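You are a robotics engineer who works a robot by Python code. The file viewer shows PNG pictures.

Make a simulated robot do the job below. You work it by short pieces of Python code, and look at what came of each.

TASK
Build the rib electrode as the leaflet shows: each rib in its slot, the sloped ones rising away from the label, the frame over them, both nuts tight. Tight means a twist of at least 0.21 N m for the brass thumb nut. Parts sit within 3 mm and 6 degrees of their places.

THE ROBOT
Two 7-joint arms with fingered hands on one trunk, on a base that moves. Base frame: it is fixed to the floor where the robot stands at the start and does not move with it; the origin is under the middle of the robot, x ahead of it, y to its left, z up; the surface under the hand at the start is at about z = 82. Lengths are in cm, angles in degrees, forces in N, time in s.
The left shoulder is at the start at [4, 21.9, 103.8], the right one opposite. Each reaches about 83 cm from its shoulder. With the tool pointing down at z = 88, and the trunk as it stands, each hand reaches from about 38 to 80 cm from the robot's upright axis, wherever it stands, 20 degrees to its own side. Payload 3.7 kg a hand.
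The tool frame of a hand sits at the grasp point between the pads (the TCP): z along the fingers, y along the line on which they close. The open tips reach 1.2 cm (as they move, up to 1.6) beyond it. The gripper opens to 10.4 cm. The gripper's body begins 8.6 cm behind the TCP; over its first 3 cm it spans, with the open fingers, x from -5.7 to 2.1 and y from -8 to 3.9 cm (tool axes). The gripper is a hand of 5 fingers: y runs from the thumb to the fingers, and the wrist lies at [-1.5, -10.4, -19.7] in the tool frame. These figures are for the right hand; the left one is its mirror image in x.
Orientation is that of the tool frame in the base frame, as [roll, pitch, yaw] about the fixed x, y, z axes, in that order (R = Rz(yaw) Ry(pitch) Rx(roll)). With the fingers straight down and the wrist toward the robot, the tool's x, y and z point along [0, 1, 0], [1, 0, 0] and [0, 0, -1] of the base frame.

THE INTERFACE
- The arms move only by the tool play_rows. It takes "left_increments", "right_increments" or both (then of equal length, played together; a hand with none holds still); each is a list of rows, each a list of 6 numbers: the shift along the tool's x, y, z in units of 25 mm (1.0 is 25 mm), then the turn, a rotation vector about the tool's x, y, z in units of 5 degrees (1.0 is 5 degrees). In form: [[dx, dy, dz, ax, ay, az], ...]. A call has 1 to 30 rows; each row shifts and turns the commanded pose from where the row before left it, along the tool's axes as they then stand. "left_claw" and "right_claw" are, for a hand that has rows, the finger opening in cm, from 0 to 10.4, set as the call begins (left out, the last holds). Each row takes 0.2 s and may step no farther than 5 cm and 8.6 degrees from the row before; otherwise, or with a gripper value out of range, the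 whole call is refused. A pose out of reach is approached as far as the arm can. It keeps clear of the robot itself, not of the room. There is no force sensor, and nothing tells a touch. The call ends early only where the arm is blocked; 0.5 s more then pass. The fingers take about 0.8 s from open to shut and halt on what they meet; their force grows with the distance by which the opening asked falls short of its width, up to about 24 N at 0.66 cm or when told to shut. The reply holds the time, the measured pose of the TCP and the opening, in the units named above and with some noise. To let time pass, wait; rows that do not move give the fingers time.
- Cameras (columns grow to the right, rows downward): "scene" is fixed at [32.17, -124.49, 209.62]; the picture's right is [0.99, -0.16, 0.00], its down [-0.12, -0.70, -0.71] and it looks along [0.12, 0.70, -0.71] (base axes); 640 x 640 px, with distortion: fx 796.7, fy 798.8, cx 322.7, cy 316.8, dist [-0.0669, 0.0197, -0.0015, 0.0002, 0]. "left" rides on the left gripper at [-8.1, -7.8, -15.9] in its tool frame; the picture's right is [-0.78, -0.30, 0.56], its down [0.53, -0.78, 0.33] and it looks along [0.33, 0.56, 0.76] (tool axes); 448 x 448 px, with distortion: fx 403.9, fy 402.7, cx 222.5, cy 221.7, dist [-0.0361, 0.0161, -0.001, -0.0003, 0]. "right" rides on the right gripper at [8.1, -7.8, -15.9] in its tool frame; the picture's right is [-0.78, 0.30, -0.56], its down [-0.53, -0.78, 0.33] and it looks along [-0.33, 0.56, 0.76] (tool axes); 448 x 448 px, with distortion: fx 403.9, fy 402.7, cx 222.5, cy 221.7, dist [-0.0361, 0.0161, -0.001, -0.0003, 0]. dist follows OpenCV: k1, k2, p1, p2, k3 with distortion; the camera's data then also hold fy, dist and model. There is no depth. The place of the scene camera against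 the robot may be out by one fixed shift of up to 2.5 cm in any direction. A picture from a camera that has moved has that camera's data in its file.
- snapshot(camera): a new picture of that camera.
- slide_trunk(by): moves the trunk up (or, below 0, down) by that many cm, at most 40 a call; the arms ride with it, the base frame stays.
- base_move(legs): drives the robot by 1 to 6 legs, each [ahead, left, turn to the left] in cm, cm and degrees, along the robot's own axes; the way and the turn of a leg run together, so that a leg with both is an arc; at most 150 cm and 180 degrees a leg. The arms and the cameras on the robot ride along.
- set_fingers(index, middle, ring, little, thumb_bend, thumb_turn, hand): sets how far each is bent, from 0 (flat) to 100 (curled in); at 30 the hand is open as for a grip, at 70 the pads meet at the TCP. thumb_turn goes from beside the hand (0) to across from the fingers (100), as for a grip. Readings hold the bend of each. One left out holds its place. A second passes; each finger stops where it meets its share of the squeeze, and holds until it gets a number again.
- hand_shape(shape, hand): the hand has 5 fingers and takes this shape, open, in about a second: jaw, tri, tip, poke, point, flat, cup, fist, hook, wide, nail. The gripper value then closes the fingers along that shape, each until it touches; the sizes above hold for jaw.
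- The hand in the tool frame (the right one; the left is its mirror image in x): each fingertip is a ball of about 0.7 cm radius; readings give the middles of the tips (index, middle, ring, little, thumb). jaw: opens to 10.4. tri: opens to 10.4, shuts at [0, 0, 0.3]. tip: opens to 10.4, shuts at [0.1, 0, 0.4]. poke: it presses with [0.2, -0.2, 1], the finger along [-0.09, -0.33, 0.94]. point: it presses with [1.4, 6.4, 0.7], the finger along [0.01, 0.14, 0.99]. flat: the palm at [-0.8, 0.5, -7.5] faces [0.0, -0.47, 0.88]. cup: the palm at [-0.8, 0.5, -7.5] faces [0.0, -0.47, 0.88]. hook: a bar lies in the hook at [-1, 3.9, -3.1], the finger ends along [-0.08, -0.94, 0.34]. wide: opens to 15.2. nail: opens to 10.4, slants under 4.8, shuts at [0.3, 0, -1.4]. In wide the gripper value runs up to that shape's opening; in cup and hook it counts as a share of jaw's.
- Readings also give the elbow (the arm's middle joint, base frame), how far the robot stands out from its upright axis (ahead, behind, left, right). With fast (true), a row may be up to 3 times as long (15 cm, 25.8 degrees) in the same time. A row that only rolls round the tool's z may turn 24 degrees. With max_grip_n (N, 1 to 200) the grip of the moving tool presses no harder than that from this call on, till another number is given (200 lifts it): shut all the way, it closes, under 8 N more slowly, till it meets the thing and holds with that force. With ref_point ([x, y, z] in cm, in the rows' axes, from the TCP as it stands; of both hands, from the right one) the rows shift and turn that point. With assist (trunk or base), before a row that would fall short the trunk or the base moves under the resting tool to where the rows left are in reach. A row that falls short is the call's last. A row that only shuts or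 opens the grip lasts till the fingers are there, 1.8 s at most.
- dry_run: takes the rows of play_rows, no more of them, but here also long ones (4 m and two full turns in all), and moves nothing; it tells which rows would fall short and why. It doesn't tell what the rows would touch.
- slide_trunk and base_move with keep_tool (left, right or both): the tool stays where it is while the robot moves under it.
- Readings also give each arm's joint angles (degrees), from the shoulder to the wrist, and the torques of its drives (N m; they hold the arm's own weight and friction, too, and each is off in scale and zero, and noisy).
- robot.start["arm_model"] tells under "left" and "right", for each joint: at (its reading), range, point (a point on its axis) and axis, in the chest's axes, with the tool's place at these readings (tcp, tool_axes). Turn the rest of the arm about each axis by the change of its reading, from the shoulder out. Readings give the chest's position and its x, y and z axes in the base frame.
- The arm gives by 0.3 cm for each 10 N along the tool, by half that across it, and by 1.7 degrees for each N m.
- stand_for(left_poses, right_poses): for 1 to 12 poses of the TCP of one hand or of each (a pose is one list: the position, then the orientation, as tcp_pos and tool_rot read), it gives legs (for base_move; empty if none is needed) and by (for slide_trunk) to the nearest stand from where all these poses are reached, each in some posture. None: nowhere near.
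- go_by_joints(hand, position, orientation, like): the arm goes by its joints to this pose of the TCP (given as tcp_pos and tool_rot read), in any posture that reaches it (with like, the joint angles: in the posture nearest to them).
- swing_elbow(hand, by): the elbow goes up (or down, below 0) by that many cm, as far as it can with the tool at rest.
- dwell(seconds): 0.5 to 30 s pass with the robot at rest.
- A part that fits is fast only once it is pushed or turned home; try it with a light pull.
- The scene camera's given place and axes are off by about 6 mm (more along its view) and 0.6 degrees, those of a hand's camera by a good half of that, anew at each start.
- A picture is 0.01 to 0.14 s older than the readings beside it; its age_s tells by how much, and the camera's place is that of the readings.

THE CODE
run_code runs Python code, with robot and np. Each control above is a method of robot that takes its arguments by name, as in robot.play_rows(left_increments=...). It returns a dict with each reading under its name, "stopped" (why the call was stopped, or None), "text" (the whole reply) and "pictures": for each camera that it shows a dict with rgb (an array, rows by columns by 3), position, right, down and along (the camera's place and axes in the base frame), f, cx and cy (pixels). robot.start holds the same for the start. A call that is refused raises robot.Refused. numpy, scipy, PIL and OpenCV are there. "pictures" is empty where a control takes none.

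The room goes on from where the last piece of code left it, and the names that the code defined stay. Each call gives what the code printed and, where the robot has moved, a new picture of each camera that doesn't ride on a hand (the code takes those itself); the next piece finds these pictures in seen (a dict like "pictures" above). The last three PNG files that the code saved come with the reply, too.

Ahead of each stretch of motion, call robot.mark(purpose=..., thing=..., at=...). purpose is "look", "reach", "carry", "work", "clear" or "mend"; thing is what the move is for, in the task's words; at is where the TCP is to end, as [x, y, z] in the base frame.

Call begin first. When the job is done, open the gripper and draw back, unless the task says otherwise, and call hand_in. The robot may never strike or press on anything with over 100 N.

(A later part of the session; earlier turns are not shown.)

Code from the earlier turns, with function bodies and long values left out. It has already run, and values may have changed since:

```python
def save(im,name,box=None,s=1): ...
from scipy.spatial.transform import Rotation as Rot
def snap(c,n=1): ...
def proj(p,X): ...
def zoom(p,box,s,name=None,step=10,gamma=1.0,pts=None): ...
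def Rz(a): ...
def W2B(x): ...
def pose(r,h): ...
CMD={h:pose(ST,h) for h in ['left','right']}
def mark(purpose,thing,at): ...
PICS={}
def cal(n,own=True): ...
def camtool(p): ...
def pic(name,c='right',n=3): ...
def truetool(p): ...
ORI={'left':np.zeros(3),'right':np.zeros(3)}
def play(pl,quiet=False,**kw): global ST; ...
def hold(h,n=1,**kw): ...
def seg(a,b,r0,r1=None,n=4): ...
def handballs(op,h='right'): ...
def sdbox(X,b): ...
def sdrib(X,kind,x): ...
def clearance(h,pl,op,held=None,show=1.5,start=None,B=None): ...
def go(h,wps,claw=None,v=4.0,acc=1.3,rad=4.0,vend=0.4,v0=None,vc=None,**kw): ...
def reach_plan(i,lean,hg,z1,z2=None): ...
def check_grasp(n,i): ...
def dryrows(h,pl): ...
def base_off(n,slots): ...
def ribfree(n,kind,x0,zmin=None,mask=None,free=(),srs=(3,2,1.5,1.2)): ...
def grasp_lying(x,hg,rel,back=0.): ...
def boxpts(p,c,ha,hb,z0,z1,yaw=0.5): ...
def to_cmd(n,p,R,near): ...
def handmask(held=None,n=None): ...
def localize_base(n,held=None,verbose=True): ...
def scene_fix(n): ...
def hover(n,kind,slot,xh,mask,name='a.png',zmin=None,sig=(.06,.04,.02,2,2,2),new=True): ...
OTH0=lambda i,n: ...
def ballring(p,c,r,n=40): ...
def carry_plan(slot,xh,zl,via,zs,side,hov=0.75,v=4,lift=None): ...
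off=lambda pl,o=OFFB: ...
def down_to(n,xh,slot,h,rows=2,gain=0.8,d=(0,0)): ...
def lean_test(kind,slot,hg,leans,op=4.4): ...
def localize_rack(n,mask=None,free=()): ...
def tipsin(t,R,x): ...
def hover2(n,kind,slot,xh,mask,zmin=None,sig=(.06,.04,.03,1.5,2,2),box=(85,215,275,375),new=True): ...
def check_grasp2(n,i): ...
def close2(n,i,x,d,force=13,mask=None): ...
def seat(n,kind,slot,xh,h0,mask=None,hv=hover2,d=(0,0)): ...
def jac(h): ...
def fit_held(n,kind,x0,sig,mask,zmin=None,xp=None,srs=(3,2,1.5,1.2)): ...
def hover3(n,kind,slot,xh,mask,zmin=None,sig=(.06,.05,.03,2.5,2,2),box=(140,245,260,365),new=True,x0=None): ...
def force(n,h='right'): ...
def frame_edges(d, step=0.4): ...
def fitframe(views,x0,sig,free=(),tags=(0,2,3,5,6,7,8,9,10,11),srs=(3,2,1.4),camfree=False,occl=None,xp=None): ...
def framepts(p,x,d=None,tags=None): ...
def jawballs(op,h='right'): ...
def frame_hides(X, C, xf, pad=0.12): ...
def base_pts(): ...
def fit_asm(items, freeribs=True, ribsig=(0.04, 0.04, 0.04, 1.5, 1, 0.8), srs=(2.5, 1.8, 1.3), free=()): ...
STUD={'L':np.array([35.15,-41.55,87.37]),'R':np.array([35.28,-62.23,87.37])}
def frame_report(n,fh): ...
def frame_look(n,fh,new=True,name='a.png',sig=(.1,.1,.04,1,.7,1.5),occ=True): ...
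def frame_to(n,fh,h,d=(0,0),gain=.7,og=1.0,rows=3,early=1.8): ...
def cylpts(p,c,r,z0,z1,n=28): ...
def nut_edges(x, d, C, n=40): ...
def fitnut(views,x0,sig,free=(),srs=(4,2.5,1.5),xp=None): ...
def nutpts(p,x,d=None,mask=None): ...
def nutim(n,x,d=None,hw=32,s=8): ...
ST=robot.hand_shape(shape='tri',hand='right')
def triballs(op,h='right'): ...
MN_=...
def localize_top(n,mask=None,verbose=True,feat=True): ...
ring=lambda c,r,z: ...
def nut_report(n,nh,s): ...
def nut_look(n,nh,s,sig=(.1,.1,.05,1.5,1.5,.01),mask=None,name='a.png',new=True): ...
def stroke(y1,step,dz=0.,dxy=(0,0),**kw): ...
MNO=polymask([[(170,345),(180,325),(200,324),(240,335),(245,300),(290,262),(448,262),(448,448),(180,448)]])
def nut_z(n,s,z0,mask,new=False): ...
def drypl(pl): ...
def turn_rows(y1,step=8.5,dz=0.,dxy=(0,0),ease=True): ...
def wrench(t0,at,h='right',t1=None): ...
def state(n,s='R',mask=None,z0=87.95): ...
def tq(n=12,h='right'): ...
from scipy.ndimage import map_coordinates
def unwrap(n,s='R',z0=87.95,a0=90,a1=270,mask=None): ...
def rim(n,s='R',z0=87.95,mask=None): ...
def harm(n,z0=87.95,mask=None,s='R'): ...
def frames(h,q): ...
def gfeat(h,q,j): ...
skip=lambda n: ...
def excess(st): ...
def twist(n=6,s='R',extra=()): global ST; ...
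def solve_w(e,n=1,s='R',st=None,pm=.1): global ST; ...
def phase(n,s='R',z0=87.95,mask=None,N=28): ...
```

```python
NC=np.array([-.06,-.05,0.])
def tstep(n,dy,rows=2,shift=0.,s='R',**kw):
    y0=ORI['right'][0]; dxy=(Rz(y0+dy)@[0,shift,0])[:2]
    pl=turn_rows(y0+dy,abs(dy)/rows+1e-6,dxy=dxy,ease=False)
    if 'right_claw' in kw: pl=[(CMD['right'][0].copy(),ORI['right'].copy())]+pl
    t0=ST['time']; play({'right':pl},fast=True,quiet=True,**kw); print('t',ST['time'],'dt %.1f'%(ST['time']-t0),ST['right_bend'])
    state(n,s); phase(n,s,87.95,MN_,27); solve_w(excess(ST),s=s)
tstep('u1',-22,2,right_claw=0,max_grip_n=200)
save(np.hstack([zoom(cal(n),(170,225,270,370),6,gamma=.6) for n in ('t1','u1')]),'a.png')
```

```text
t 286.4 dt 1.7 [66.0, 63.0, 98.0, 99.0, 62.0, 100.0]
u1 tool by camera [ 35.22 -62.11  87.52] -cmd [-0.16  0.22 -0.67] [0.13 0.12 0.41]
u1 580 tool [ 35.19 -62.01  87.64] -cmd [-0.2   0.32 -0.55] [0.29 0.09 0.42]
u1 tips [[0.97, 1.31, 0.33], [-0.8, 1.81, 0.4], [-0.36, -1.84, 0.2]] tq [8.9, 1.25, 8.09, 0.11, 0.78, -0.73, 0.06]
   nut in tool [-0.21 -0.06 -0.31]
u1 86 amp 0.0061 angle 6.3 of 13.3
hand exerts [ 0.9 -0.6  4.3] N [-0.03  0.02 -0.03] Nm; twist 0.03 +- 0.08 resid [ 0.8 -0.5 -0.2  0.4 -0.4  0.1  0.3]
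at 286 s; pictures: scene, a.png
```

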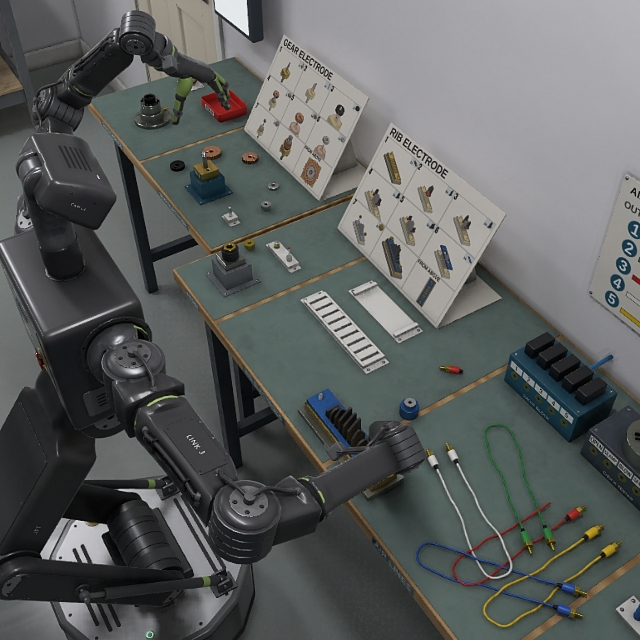

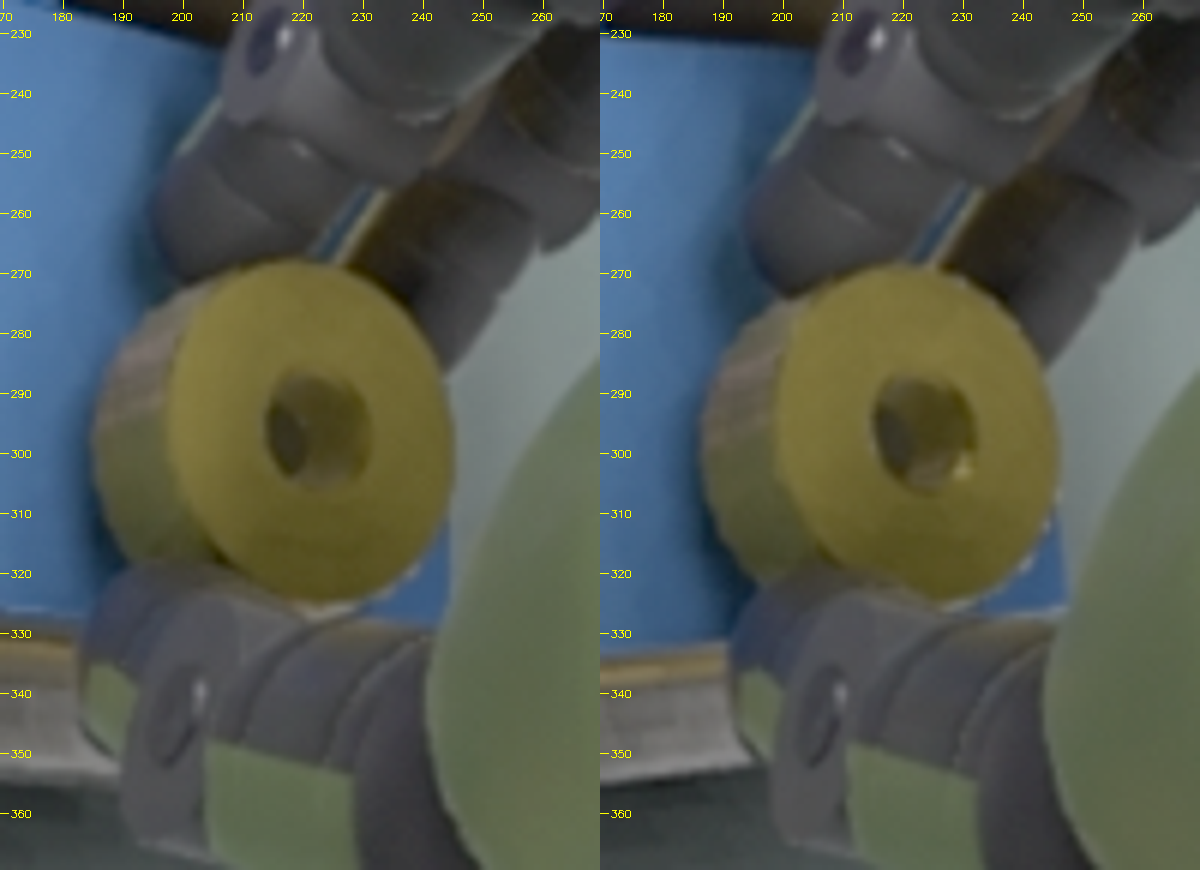

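```python
import inspect
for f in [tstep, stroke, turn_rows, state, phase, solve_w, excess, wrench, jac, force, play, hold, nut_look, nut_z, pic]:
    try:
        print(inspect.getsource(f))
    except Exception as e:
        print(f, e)
print(CMD, ORI)
print(ST['text'])
```

```text
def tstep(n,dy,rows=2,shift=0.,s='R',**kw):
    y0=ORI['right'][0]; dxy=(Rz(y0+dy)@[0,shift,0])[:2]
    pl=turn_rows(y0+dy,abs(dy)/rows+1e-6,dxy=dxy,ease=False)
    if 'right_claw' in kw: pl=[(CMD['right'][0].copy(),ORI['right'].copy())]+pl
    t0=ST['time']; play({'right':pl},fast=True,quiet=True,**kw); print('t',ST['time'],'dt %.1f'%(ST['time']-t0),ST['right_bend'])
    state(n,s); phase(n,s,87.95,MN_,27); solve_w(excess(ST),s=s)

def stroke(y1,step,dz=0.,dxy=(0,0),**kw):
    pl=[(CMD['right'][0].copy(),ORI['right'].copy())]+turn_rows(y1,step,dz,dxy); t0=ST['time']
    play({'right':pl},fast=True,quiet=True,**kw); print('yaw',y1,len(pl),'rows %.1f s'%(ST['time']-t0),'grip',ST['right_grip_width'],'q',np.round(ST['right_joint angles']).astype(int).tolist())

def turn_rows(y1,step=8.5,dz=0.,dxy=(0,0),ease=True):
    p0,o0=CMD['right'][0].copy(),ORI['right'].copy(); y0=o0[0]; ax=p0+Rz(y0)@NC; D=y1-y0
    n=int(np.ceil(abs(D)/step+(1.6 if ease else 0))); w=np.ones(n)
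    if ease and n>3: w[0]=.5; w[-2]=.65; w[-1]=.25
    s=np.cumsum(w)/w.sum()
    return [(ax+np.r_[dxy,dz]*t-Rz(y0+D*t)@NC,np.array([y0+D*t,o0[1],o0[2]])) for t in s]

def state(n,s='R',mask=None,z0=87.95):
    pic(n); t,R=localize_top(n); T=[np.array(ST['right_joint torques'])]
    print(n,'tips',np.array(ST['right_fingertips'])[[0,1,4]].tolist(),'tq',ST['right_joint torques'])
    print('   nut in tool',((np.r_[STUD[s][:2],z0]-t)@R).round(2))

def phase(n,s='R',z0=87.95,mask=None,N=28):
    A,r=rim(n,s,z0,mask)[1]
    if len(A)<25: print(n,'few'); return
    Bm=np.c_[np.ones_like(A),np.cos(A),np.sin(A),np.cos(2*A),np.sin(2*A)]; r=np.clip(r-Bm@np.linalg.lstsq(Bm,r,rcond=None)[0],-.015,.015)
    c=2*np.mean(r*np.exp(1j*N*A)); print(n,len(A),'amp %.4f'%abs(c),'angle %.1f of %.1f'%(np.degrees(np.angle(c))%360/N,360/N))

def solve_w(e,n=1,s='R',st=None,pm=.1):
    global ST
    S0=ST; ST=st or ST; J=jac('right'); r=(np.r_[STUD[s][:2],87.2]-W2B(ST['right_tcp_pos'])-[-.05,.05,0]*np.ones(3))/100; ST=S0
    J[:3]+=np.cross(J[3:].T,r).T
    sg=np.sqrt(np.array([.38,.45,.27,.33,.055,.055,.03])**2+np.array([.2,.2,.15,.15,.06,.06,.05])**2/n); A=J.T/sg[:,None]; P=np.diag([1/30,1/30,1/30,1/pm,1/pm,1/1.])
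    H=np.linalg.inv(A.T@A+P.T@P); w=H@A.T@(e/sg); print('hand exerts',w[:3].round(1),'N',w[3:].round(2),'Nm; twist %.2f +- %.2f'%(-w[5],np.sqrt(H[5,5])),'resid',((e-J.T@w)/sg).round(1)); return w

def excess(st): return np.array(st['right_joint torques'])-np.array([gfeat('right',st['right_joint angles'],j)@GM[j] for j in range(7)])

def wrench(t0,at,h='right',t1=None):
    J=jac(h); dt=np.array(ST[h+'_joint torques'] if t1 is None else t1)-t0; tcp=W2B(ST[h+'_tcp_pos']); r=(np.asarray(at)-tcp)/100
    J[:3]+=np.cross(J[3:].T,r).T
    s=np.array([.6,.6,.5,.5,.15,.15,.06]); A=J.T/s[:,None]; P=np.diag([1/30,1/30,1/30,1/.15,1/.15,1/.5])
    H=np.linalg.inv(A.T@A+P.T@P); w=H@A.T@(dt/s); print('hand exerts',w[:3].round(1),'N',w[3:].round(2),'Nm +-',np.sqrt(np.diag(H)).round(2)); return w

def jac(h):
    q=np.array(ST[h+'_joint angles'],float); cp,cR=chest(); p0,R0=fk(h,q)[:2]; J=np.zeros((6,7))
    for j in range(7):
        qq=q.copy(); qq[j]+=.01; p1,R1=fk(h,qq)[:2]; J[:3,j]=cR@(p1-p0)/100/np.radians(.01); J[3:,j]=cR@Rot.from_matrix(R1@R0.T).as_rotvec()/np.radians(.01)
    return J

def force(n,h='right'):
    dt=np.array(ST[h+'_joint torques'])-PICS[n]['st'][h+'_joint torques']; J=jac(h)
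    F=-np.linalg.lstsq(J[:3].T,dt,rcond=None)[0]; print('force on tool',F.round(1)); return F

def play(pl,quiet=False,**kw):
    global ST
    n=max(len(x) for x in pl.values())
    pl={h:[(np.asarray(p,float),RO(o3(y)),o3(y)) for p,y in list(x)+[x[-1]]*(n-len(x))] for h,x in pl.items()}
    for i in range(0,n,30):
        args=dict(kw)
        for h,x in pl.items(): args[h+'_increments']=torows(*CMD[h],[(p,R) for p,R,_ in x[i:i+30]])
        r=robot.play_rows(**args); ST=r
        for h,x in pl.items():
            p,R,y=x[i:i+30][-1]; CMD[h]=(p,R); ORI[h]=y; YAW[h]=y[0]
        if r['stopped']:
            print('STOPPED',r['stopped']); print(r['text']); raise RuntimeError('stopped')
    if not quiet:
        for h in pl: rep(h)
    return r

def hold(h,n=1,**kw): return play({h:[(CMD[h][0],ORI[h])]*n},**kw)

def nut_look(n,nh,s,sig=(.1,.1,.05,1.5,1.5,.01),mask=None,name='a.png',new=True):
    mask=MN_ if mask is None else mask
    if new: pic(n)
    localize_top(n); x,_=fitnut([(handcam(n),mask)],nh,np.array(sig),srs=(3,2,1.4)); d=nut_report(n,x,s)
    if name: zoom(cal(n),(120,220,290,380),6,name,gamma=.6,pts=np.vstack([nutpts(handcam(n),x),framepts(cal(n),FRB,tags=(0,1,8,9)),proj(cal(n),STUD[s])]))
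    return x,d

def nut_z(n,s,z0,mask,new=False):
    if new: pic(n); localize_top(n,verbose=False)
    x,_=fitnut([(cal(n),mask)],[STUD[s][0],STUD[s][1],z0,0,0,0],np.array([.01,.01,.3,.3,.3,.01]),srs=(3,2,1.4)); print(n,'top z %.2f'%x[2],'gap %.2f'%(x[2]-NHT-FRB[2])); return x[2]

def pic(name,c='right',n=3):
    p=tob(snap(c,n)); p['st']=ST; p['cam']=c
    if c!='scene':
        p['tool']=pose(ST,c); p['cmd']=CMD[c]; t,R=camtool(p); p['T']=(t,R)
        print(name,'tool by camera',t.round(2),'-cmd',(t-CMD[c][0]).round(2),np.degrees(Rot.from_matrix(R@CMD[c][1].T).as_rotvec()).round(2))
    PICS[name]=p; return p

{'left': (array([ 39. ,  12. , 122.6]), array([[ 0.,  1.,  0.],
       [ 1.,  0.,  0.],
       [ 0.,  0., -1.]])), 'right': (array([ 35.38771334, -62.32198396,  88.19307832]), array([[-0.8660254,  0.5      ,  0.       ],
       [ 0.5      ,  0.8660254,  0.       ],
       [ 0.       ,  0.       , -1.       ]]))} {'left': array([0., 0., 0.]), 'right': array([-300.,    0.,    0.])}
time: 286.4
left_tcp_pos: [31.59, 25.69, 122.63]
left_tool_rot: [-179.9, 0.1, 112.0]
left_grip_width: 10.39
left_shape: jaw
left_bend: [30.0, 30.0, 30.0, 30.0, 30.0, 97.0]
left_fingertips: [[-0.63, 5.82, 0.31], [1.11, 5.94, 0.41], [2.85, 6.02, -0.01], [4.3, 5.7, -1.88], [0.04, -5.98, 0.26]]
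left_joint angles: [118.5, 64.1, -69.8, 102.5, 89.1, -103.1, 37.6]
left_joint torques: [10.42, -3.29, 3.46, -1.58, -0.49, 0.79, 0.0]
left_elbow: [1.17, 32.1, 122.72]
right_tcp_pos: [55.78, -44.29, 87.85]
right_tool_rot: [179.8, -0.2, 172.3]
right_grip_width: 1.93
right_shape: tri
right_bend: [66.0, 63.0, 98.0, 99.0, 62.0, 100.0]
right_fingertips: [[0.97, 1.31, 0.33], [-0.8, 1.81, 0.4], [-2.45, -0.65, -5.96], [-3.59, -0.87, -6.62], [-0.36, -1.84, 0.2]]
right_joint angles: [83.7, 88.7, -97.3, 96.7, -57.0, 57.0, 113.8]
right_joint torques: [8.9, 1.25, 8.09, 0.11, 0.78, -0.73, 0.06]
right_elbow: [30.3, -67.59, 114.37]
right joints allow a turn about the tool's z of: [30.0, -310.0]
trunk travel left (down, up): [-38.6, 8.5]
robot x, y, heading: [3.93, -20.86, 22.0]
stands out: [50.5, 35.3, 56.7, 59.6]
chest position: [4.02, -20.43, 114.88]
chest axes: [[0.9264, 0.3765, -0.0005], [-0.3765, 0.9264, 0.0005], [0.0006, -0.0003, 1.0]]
at 286 s; pictures: none, as the robot has not moved
```

```python
J=jac('right'); t,R=pose(ST,'right')
print('J in tool frame (lin cm/rad, ang)'); print((R.T@J[:3]*100).round(1)); print((R.T@J[3:]).round(2))
print(list(PICS)[-25:])
for n in list(PICS)[-14:]:
    st=PICS[n]['st']; 
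    print(n,st['time'],'yaw',np.degrees(np.arctan2(PICS[n]['cmd'][1][1,1],PICS[n]['cmd'][1][0,1])).round(1),st['right_bend'],np.array(st['right_fingertips'])[[0,1,4]].tolist(),'ex',excess(st).round(2))
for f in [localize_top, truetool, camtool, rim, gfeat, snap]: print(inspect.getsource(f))
print(robot.start['arm_model']['right'])
```

```text
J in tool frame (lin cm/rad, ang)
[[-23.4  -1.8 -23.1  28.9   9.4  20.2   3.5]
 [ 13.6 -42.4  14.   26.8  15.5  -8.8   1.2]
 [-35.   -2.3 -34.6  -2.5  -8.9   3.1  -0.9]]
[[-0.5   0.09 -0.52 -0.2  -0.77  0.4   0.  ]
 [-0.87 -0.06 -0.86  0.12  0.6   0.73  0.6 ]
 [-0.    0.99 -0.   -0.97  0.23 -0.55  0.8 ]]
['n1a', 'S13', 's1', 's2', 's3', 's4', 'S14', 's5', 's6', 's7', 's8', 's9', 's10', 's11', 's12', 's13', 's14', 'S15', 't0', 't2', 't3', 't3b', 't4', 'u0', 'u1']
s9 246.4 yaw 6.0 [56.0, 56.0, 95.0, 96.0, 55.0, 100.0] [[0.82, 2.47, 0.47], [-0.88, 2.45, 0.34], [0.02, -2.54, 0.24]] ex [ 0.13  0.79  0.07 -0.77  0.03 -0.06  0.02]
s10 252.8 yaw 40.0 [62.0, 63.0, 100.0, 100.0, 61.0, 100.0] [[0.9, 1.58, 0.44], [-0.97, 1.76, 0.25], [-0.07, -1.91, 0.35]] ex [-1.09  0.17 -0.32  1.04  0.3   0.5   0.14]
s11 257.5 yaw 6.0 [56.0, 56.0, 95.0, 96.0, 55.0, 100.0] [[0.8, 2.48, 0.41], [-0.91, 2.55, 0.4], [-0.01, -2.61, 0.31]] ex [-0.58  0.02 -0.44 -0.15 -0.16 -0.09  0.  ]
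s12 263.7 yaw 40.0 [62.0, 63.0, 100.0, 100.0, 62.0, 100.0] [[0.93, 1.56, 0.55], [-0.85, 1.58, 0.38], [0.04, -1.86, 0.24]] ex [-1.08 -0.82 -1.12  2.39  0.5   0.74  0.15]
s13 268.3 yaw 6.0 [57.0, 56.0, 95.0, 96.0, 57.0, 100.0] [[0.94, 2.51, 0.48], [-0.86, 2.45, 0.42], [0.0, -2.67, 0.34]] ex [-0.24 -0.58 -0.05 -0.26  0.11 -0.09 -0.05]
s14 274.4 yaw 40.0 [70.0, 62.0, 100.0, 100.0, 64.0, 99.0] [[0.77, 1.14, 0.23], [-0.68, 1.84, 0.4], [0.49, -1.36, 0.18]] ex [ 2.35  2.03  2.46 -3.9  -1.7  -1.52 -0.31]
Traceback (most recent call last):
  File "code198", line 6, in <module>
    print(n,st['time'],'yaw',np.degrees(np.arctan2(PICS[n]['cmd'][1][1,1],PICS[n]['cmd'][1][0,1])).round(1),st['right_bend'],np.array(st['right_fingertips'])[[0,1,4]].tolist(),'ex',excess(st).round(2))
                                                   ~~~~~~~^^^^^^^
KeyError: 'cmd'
at 286 s; pictures: none, as the robot has not moved
```

```python
for n in list(PICS)[-22:]:
    if 'cmd' not in PICS[n]: continue
    st=PICS[n]['st']; p=PICS[n]; 
    tr,Rr=p['tool']; tc,Rc=p['cmd']; tt,Rt=p['T']
    print(n,st['time'],'yaw',np.degrees(np.arctan2(Rc[1,1],Rc[0,1])).round(1),st['right_bend'],np.array(st['right_fingertips'])[[0,1,4]].tolist(),'ex',excess(st).round(2))
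    print('      read-cmd (tool)',((tr-tc)@Rc).round(2),np.degrees(Rot.from_matrix(Rc.T@Rr).as_rotvec()).round(2),' cam-cmd',((tt-tc)@Rc).round(2),np.degrees(Rot.from_matrix(Rc.T@Rt).as_rotvec()).round(2))
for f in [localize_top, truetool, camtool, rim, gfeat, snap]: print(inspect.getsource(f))
print(robot.start['arm_model']['right'])
```

```text
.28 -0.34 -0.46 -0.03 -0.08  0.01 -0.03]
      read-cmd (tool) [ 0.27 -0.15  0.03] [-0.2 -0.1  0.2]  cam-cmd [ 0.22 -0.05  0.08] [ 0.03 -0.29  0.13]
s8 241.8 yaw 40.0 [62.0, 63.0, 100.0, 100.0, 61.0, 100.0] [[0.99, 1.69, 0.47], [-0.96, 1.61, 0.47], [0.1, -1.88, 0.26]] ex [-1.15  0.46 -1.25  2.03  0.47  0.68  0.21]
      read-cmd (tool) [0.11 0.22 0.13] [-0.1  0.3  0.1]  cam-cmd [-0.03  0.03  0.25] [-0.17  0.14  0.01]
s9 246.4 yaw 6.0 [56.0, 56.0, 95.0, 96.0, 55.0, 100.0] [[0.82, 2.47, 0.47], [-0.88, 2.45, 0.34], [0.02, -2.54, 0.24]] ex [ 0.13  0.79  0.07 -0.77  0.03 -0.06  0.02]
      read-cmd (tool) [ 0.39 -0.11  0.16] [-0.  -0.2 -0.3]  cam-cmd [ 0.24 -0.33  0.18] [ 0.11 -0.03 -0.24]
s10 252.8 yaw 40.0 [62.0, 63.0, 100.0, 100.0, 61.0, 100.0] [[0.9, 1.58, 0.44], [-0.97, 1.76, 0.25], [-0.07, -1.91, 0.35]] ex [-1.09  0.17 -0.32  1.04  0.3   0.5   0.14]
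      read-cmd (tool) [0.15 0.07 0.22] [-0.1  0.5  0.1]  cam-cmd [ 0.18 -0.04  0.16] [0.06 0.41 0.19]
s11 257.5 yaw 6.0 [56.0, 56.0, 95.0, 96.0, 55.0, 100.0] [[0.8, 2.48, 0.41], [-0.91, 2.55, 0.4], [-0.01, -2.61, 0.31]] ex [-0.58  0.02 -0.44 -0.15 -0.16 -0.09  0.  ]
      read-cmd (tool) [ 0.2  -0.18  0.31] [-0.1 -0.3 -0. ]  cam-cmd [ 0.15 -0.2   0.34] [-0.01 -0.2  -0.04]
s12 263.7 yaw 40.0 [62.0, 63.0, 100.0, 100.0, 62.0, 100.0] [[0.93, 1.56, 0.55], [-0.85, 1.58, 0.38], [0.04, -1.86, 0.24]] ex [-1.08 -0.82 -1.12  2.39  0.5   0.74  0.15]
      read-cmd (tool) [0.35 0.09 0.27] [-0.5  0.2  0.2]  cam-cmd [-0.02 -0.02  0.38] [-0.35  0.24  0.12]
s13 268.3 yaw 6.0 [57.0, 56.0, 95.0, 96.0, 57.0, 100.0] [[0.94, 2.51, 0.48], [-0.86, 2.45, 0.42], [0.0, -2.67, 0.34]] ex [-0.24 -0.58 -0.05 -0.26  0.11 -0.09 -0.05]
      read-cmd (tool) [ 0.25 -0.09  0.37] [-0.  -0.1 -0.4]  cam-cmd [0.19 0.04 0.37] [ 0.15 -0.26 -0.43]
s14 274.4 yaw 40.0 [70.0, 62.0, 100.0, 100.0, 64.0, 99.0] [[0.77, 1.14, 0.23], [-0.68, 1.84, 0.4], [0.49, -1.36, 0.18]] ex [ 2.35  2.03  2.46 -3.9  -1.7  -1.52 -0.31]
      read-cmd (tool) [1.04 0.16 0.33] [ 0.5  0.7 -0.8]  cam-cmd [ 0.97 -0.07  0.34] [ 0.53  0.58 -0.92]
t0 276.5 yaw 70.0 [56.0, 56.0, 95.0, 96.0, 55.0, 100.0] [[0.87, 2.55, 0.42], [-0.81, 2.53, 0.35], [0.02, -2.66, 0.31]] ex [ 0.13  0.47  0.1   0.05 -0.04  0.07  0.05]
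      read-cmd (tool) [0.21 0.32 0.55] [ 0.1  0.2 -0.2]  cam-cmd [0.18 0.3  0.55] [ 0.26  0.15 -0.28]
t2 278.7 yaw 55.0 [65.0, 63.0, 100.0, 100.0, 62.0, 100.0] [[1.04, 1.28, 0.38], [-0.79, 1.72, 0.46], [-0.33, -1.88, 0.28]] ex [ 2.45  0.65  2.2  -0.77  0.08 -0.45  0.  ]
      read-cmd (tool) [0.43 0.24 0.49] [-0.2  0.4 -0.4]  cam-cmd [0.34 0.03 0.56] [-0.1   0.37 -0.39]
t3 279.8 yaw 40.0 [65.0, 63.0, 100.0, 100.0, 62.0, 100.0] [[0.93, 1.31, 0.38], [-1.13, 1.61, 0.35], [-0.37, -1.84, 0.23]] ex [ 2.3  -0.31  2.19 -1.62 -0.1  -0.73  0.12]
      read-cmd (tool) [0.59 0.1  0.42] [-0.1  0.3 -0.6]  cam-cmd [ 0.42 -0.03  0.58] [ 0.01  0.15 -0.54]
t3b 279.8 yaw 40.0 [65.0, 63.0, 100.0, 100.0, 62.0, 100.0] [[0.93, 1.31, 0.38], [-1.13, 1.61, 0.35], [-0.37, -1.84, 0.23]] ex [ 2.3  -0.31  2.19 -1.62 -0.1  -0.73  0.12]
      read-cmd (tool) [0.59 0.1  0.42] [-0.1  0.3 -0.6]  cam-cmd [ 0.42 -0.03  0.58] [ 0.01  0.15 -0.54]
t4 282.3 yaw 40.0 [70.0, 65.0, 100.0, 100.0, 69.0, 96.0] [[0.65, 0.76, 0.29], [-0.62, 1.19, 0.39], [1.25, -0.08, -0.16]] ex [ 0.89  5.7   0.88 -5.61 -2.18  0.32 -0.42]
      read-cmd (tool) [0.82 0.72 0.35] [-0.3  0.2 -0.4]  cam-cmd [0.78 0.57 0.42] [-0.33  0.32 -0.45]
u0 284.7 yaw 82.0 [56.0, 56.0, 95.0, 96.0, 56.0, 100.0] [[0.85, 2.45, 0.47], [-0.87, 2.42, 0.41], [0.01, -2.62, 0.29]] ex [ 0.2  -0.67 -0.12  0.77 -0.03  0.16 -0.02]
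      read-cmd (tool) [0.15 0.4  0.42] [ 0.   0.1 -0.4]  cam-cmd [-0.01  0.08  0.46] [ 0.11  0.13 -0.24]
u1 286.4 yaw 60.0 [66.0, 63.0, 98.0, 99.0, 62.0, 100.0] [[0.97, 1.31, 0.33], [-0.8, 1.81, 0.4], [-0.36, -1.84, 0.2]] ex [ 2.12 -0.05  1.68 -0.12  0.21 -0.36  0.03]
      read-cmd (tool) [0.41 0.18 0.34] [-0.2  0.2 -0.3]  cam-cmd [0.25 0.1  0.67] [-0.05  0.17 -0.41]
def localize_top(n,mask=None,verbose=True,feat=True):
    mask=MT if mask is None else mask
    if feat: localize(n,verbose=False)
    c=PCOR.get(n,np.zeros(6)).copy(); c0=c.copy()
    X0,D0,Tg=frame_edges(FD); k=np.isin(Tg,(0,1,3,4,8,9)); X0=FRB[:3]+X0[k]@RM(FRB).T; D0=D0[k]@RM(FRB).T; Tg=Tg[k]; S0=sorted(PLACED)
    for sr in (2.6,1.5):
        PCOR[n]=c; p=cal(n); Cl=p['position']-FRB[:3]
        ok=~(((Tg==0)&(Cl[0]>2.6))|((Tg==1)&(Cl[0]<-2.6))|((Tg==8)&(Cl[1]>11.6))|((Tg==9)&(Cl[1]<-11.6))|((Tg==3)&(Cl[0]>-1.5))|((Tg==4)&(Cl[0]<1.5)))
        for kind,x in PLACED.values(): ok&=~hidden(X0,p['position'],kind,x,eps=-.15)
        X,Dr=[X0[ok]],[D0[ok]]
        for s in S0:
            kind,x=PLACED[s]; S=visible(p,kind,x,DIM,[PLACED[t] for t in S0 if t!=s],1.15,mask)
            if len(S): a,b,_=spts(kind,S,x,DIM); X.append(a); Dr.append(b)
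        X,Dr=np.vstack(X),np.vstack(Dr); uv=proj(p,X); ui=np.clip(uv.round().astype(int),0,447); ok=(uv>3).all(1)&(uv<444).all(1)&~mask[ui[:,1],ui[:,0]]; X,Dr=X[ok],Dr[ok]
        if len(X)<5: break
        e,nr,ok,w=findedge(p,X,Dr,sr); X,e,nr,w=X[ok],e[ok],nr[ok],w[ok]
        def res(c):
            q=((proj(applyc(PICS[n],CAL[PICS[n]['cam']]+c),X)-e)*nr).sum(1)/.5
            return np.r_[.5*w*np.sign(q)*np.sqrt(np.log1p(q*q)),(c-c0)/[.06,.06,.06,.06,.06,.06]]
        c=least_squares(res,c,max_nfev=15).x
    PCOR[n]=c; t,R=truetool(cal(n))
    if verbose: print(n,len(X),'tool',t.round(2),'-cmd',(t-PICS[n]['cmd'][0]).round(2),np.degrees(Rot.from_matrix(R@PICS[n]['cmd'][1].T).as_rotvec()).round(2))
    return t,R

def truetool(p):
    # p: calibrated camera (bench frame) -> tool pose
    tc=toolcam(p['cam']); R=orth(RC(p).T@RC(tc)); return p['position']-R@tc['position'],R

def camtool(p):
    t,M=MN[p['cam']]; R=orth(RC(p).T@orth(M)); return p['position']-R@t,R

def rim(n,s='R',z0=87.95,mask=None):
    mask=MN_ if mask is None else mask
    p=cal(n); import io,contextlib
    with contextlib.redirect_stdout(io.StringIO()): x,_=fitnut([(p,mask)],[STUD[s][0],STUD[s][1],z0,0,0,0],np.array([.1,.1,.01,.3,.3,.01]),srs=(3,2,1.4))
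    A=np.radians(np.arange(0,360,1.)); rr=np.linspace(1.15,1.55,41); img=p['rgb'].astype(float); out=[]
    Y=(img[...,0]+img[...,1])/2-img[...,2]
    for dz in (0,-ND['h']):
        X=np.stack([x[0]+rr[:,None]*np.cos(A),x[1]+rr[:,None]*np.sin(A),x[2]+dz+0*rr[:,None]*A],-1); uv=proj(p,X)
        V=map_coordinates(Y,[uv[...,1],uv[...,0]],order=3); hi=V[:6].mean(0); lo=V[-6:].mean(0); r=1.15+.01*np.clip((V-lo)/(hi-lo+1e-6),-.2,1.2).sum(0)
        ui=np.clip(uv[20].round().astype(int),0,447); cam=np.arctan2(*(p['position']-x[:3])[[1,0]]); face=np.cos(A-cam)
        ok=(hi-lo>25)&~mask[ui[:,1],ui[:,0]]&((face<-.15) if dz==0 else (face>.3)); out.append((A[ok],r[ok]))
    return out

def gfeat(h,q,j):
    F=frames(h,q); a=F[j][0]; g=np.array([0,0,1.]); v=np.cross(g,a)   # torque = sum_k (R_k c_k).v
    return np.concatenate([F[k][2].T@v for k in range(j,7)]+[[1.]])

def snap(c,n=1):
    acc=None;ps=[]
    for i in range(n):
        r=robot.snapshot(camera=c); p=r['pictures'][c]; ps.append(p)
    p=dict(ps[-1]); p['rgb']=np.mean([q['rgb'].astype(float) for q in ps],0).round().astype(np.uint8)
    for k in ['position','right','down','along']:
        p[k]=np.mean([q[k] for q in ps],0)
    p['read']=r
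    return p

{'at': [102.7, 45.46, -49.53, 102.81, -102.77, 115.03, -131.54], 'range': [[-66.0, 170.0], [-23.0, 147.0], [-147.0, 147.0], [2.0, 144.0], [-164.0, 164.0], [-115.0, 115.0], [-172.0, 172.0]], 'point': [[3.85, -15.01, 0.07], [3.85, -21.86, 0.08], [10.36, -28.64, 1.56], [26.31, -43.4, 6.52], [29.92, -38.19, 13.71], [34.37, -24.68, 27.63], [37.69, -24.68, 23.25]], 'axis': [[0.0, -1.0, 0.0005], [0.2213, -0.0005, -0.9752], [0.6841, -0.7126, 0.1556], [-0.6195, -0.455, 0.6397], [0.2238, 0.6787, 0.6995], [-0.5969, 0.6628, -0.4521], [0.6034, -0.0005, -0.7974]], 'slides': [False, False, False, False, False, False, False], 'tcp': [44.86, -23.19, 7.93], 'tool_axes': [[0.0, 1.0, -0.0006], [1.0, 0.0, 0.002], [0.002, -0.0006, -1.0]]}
at 286 s; pictures: none, as the robot has not moved
```

```python
r=robot.snapshot(camera='right'); print(r['text'][:1500] if 'text' in r else r.keys())
p=pic('u2'); localize_top('u2'); phase('u2','R',87.95,MN_,27)
zoom(cal('u2'),(120,220,290,380),6,'a.png',gamma=.6)
```

```text
taken
u2 tool by camera [ 35.22 -62.11  87.52] -cmd [-0.16  0.22 -0.67] [0.13 0.12 0.41]
u2 582 tool [ 35.19 -62.01  87.64] -cmd [-0.2   0.32 -0.55] [0.29 0.09 0.41]
u2 86 amp 0.0060 angle 6.6 of 13.3
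at 286 s; pictures: a.png
```

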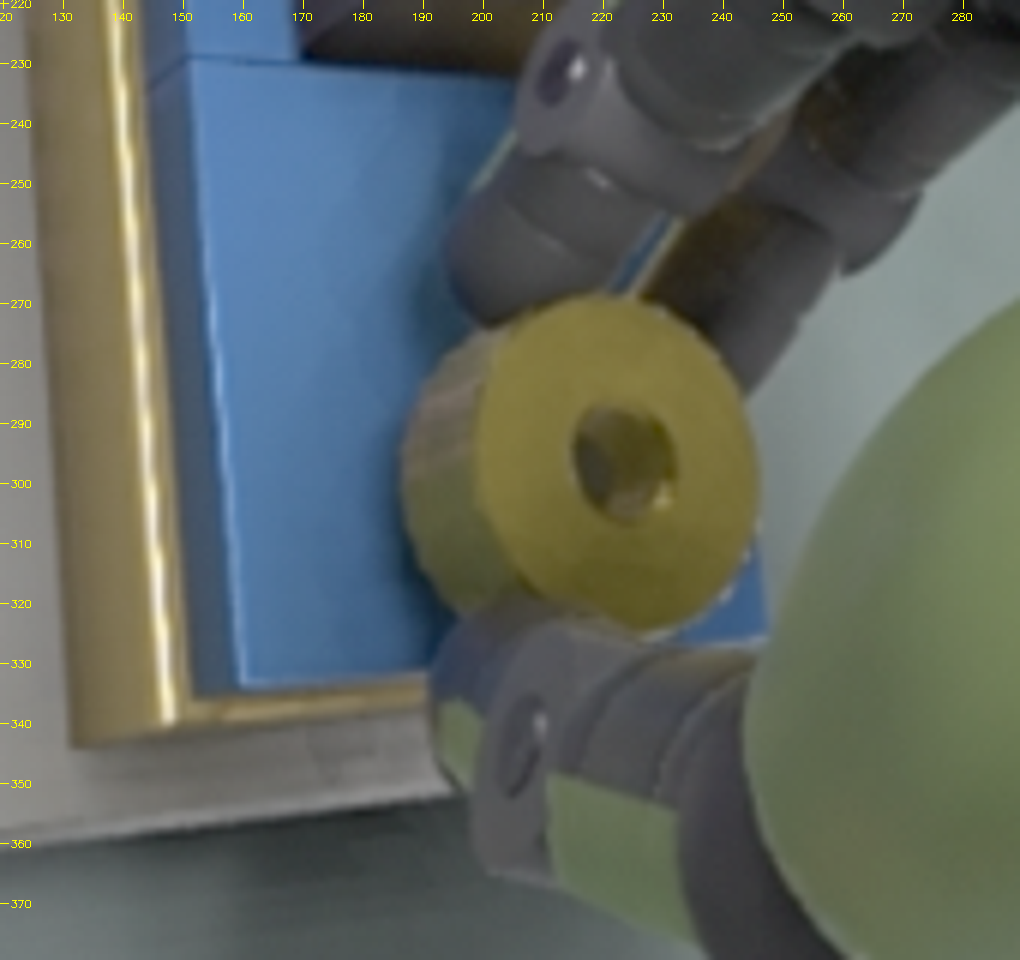

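```python
mark('work','right thumb nut',CMD['right'][0])
tstep('u3',-25,rows=1,shift=-0.12)
print(ST['right_joint angles'], excess(ST).round(2))
zoom(cal('u3'),(120,220,290,380),6,'a.png',gamma=.6)
```

```text
t 287.2 dt 0.8 [66.0, 63.0, 100.0, 100.0, 62.0, 100.0]
u3 tool by camera [ 35.39 -62.    87.73] -cmd [-0.11  0.42 -0.47] [ 0.06 -0.1   0.9 ]
u3 653 tool [ 35.35 -61.96  87.65] -cmd [-0.14  0.46 -0.55] [ 0.17 -0.03  0.87]
u3 tips [[0.97, 1.31, 0.33], [-0.87, 1.6, 0.37], [-0.58, -1.88, 0.15]] tq [7.41, 2.98, 8.31, -1.21, -0.26, -1.37, 0.13]
   nut in tool [-0.16 -0.12 -0.31]
u3 85 amp 0.0050 angle 8.5 of 13.3
hand exerts [ 1.6 -3.9  4.2] N [-0.04  0.03 -0.27] Nm; twist 0.27 +- 0.09 resid [ 0.5 -0.8  0.2  0.6 -0.8  0.3  0.5]
[81.5, 94.6, -96.1, 107.7, -74.2, 42.5, 147.3] [ 2.12  1.22  2.1  -1.72 -0.54 -0.7   0.09]
at 287 s; pictures: scene, a.png
```

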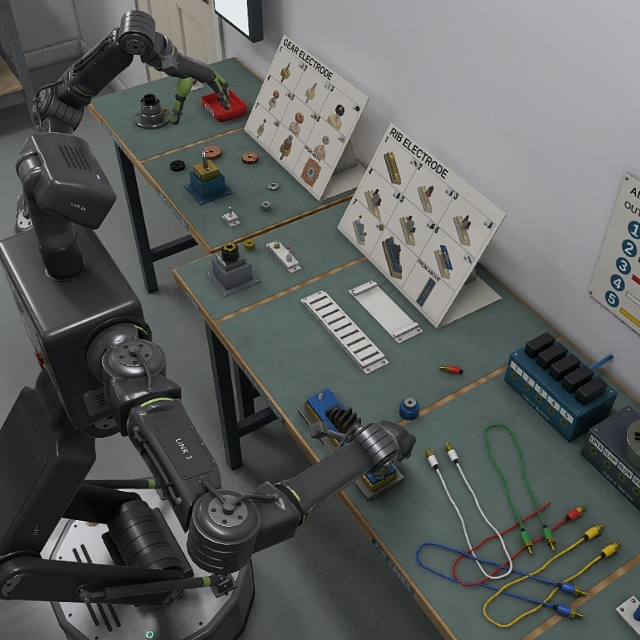

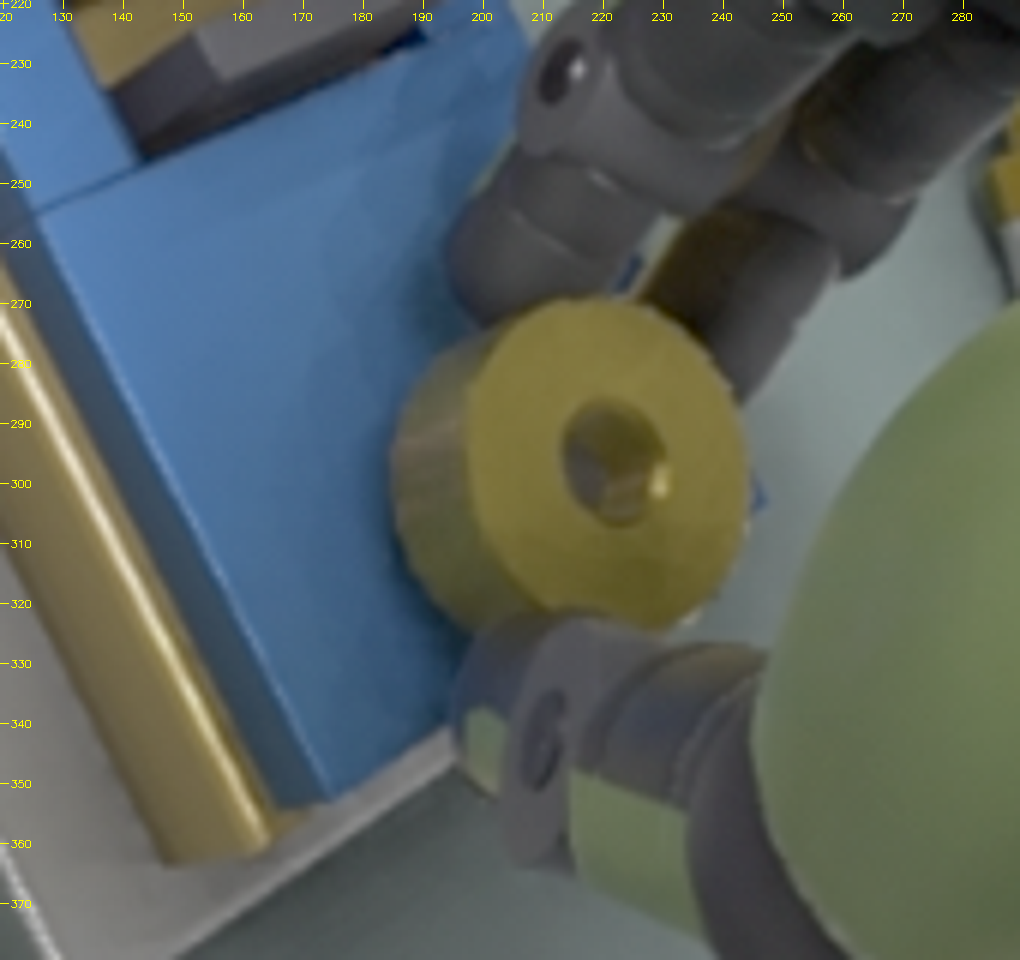

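```python
from PIL import Image
import io,contextlib
p=pic('u3b',n=16); localize_top('u3b'); phase('u3b','R',87.95,MN_,27)
def nutfit(n,s='R',z0=87.95,mask=None):
    with contextlib.redirect_stdout(io.StringIO()): x,_=fitnut([(cal(n),MN_ if mask is None else mask)],[STUD[s][0],STUD[s][1],z0,0,0,0],np.array([.1,.1,.01,.3,.3,.01]),srs=(3,2,1.4))
    return x
def nuttop(n,s='R',z0=87.95,mask=None,N=300,Rr=1.6):
    x=nutfit(n,s,z0,mask); p=cal(n); g=np.linspace(Rr,-Rr,N)
    X=np.stack([x[0]+g[:,None]+0*g[None],x[1]+g[None]+0*g[:,None],x[2]+np.zeros((N,N))],-1); uv=proj(p,X)
    return np.stack([map_coordinates(p['rgb'][...,c].astype(float),[uv[...,1],uv[...,0]],order=3) for c in range(3)],-1)
ims=[]
for n,m in [('t0',MNO),('t2',MN_),('t3',MN_),('u0',MNO),('u1',MN_),('u2',MN_),('u3',MN_),('u3b',MN_)]:
    im=nuttop(n,mask=m); Y=im[...,:2].mean(-1); g=np.linspace(1.6,-1.6,300); rr=np.hypot(g[:,None],g[None]); k=(rr>.55)&(rr<1.2)
    from scipy.ndimage import gaussian_filter
    bg=gaussian_filter(Y*k,25)/(gaussian_filter(k*1.,25)+1e-6); ims.append(np.clip(128+(Y/np.maximum(bg,1)-1)*1200,0,255))
Image.fromarray(np.vstack([np.hstack(ims[:4]),np.hstack(ims[4:])]).astype(np.uint8)).save('a.png')
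zoom(cal('u3b'),(170,255,260,340),11,'b.png',gamma=.7)
```

```text
u3b tool by camera [ 35.39 -62.    87.73] -cmd [-0.11  0.42 -0.47] [ 0.06 -0.1   0.9 ]
u3b 654 tool [ 35.35 -61.96  87.64] -cmd [-0.14  0.46 -0.55] [ 0.17 -0.03  0.87]
u3b 85 amp 0.0054 angle 8.6 of 13.3
at 287 s; pictures: a.png, b.png
```

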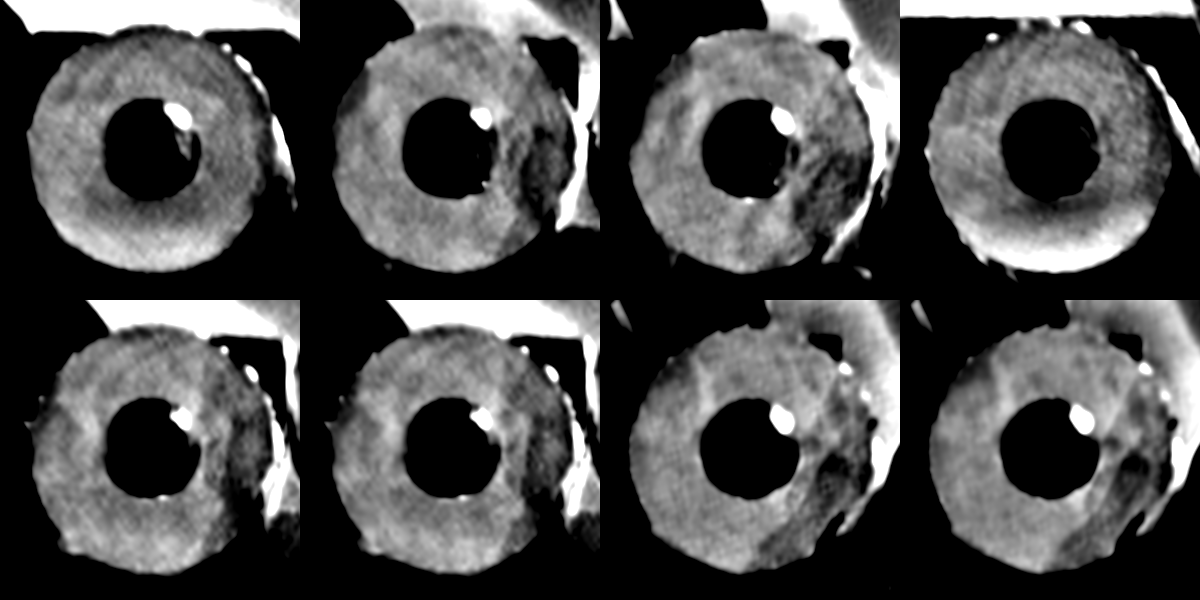

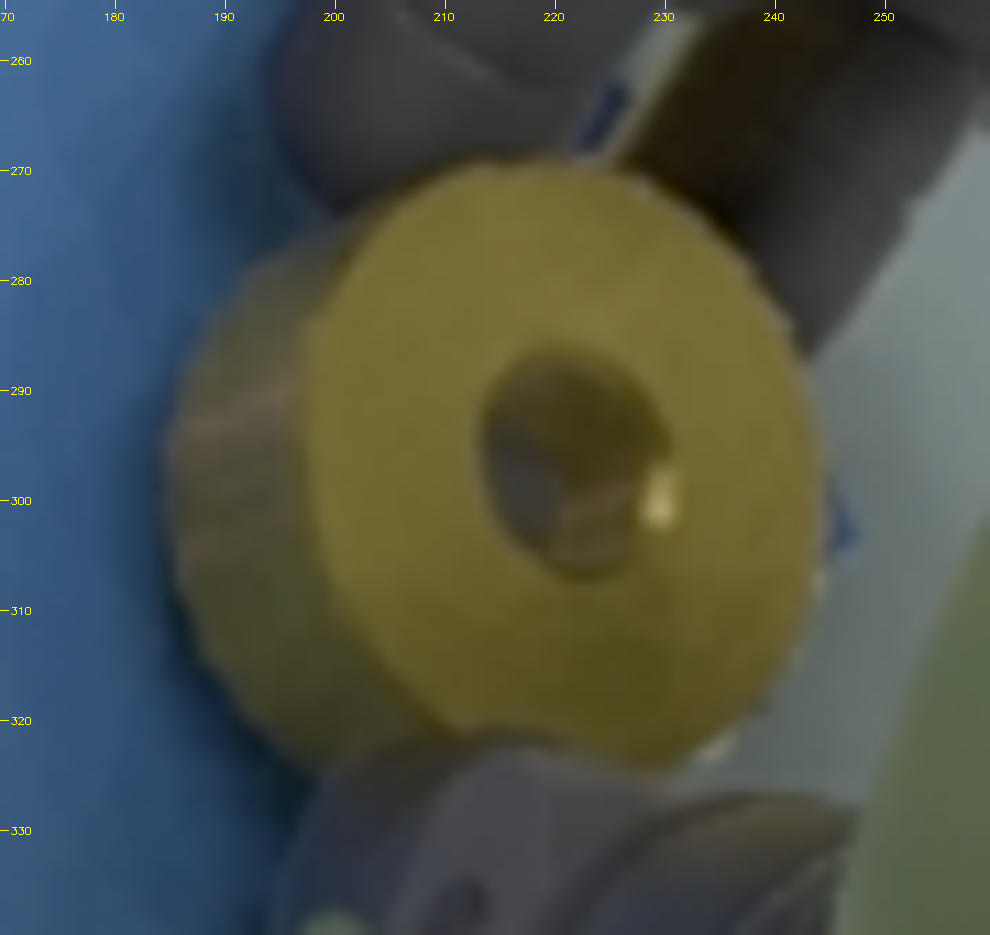

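```python
def polar(n,s='R',z0=87.95,mask=None,r0=.62,r1=1.22):
    mask=MN_ if mask is None else mask
    x=nutfit(n,s,z0,mask); p=cal(n); A=np.radians(np.arange(0,360,.5)); rr=np.arange(r0,r1,.02)
    img=np.log(p['rgb'].astype(float)[...,:2].mean(-1)+1); hp=gaussian_filter(img,.6)-gaussian_filter(img,1.8)
    X=np.stack([x[0]+rr[:,None]*np.cos(A),x[1]+rr[:,None]*np.sin(A),x[2]+0*rr[:,None]*A],-1); uv=proj(p,X)
    V=map_coordinates(hp,[uv[...,1],uv[...,0]],order=3); V-=np.median(V,1,keepdims=True); s_=1.5*np.median(np.abs(V)); 
    return np.clip(V/s_,-2,2),s_
PO={n:polar(n,mask=m,r0=.7,r1=1.12) for n,m in [('t0',MNO),('t2',MN_),('t3',MN_),('u0',MNO),('u1',MN_),('u2',MN_),('u3',MN_),('u3b',MN_),('s13',MNO),('s11',MNO)]}
def corr(a,b):
    A,Bq=PO[a][0],PO[b][0]; c=np.fft.irfft(np.fft.rfft(Bq,axis=1)*np.conj(np.fft.rfft(A,axis=1)),axis=1).sum(0)/np.sqrt((A*A).sum()*(Bq*Bq).sum())
    ang=(np.arange(720)*.5+180)%360-180; k=[i for i in np.argsort(-c) if c[i]>=c[i-1] and c[i]>=c[(i+1)%720]][:4]
    print(a,b,[(float(ang[i]),round(float(c[i]),2)) for i in k],'rms %.2f'%c.std())
print({n:round(v[1],4) for n,v in PO.items()})
for a,b in [('u1','u2'),('u3','u3b'),('t0','t2'),('t2','t3'),('t0','u0'),('t3','u0'),('u0','u1'),('u0','u2'),('u2','u3b'),('u0','u3b'),('t3','u3b'),('s13','t0'),('s11','s13')]: corr(a,b)
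```

```text
{'t0': np.float64(0.0073), 't2': np.float64(0.0084), 't3': np.float64(0.0098), 'u0': np.float64(0.0078), 'u1': np.float64(0.0099), 'u2': np.float64(0.0094), 'u3': np.float64(0.0087), 'u3b': np.float64(0.0082), 's13': np.float64(0.0073), 's11': np.float64(0.0078)}
u1 u2 [(0.0, 0.9), (-62.0, 0.08), (-169.0, 0.08), (61.0, 0.08)] rms 0.16
u3 u3b [(0.0, 0.94), (-23.0, 0.08), (23.5, 0.07), (167.5, 0.04)] rms 0.15
t0 t2 [(-15.0, 0.33), (-53.5, 0.13), (9.5, 0.1), (48.0, 0.09)] rms 0.10
t2 t3 [(-16.0, 0.52), (23.5, 0.18), (3.0, 0.13), (-175.5, 0.11)] rms 0.12
t0 u0 [(12.0, 0.45), (-71.0, 0.18), (-24.0, 0.15), (-101.5, 0.06)] rms 0.10
t3 u0 [(43.0, 0.26), (-23.5, 0.17), (1.0, 0.13), (20.0, 0.08)] rms 0.08
u0 u1 [(-22.0, 0.34), (38.0, 0.12), (1.5, 0.08), (12.0, 0.08)] rms 0.08
u0 u2 [(-22.0, 0.38), (36.5, 0.1), (0.0, 0.09), (-37.0, 0.07)] rms 0.08
u2 u3b [(-25.0, 0.26), (-50.0, 0.19), (164.0, 0.17), (-4.5, 0.11)] rms 0.08
u0 u3b [(-47.5, 0.27), (32.0, 0.17), (53.0, 0.16), (-159.0, 0.13)] rms 0.08
t3 u3b [(-4.5, 0.44), (31.5, 0.12), (-47.5, 0.11), (11.5, 0.1)] rms 0.10
s13 t0 [(62.0, 0.4), (-16.0, 0.12), (25.5, 0.12), (0.5, 0.08)] rms 0.10
s11 s13 [(0.0, 0.5), (-126.5, 0.16), (111.5, 0.08), (31.5, 0.05)] rms 0.11
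at 287 s; pictures: none, as the robot has not moved
```

```python
r=robot.snapshot(camera='right'); print(list(r.keys()))
SU3=ST
hold('right',1,right_claw=3.6,quiet=True)
pic('u4',n=8); localize_top('u4'); phase('u4','R',87.95,MNO,27)
def spring(a,b):
    ta,Ra=truetool(cal(a)); tb,Rb=truetool(cal(b)); d=(ta-tb)@Rb; w=np.degrees(Rot.from_matrix(Rb.T@Ra).as_rotvec()); print('loaded-free: shift',d.round(2),'rot',w.round(2))
    dq=np.array(PICS[a]['st']['right_joint angles'])-PICS[b]['st']['right_joint angles']; print('dq',dq.round(1))
    e=np.array(PICS[a]['st']['right_joint torques'])-PICS[b]['st']['right_joint torques']; print('dtq',e.round(2)); return e
e=spring('u3b','u4'); solve_w(e); print(excess(ST).round(2), ST['time'])
```

```text
['stopped', 'text', 'taken', 'pictures']
u4 tool by camera [ 35.29 -62.17  87.83] -cmd [-0.2   0.25 -0.36] [ 0.06 -0.21  0.2 ]
u4 640 tool [ 35.39 -62.15  87.69] -cmd [-0.1   0.27 -0.5 ] [ 0.13 -0.14  0.2 ]
u4 120 amp 0.0059 angle 9.2 of 13.3
loaded-free: shift [0.18 0.07 0.05] rot [ 0.07  0.09 -0.67]
dq [ 0.  -0.1 -0.1 -0.1  0.4  0.2 -0.7]
dtq [ 1.77  1.9   1.69 -1.68 -0.67 -0.75  0.16]
hand exerts [ 1.8 -4.2  3.1] N [-0.06 -0.01 -0.41] Nm; twist 0.41 +- 0.09 resid [ 0.5  0.2 -0.   1.6 -1.  -0.   0.5]
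[ 0.37 -0.68  0.4  -0.04  0.13  0.05 -0.07] 288.5
at 288 s; pictures: scene
```

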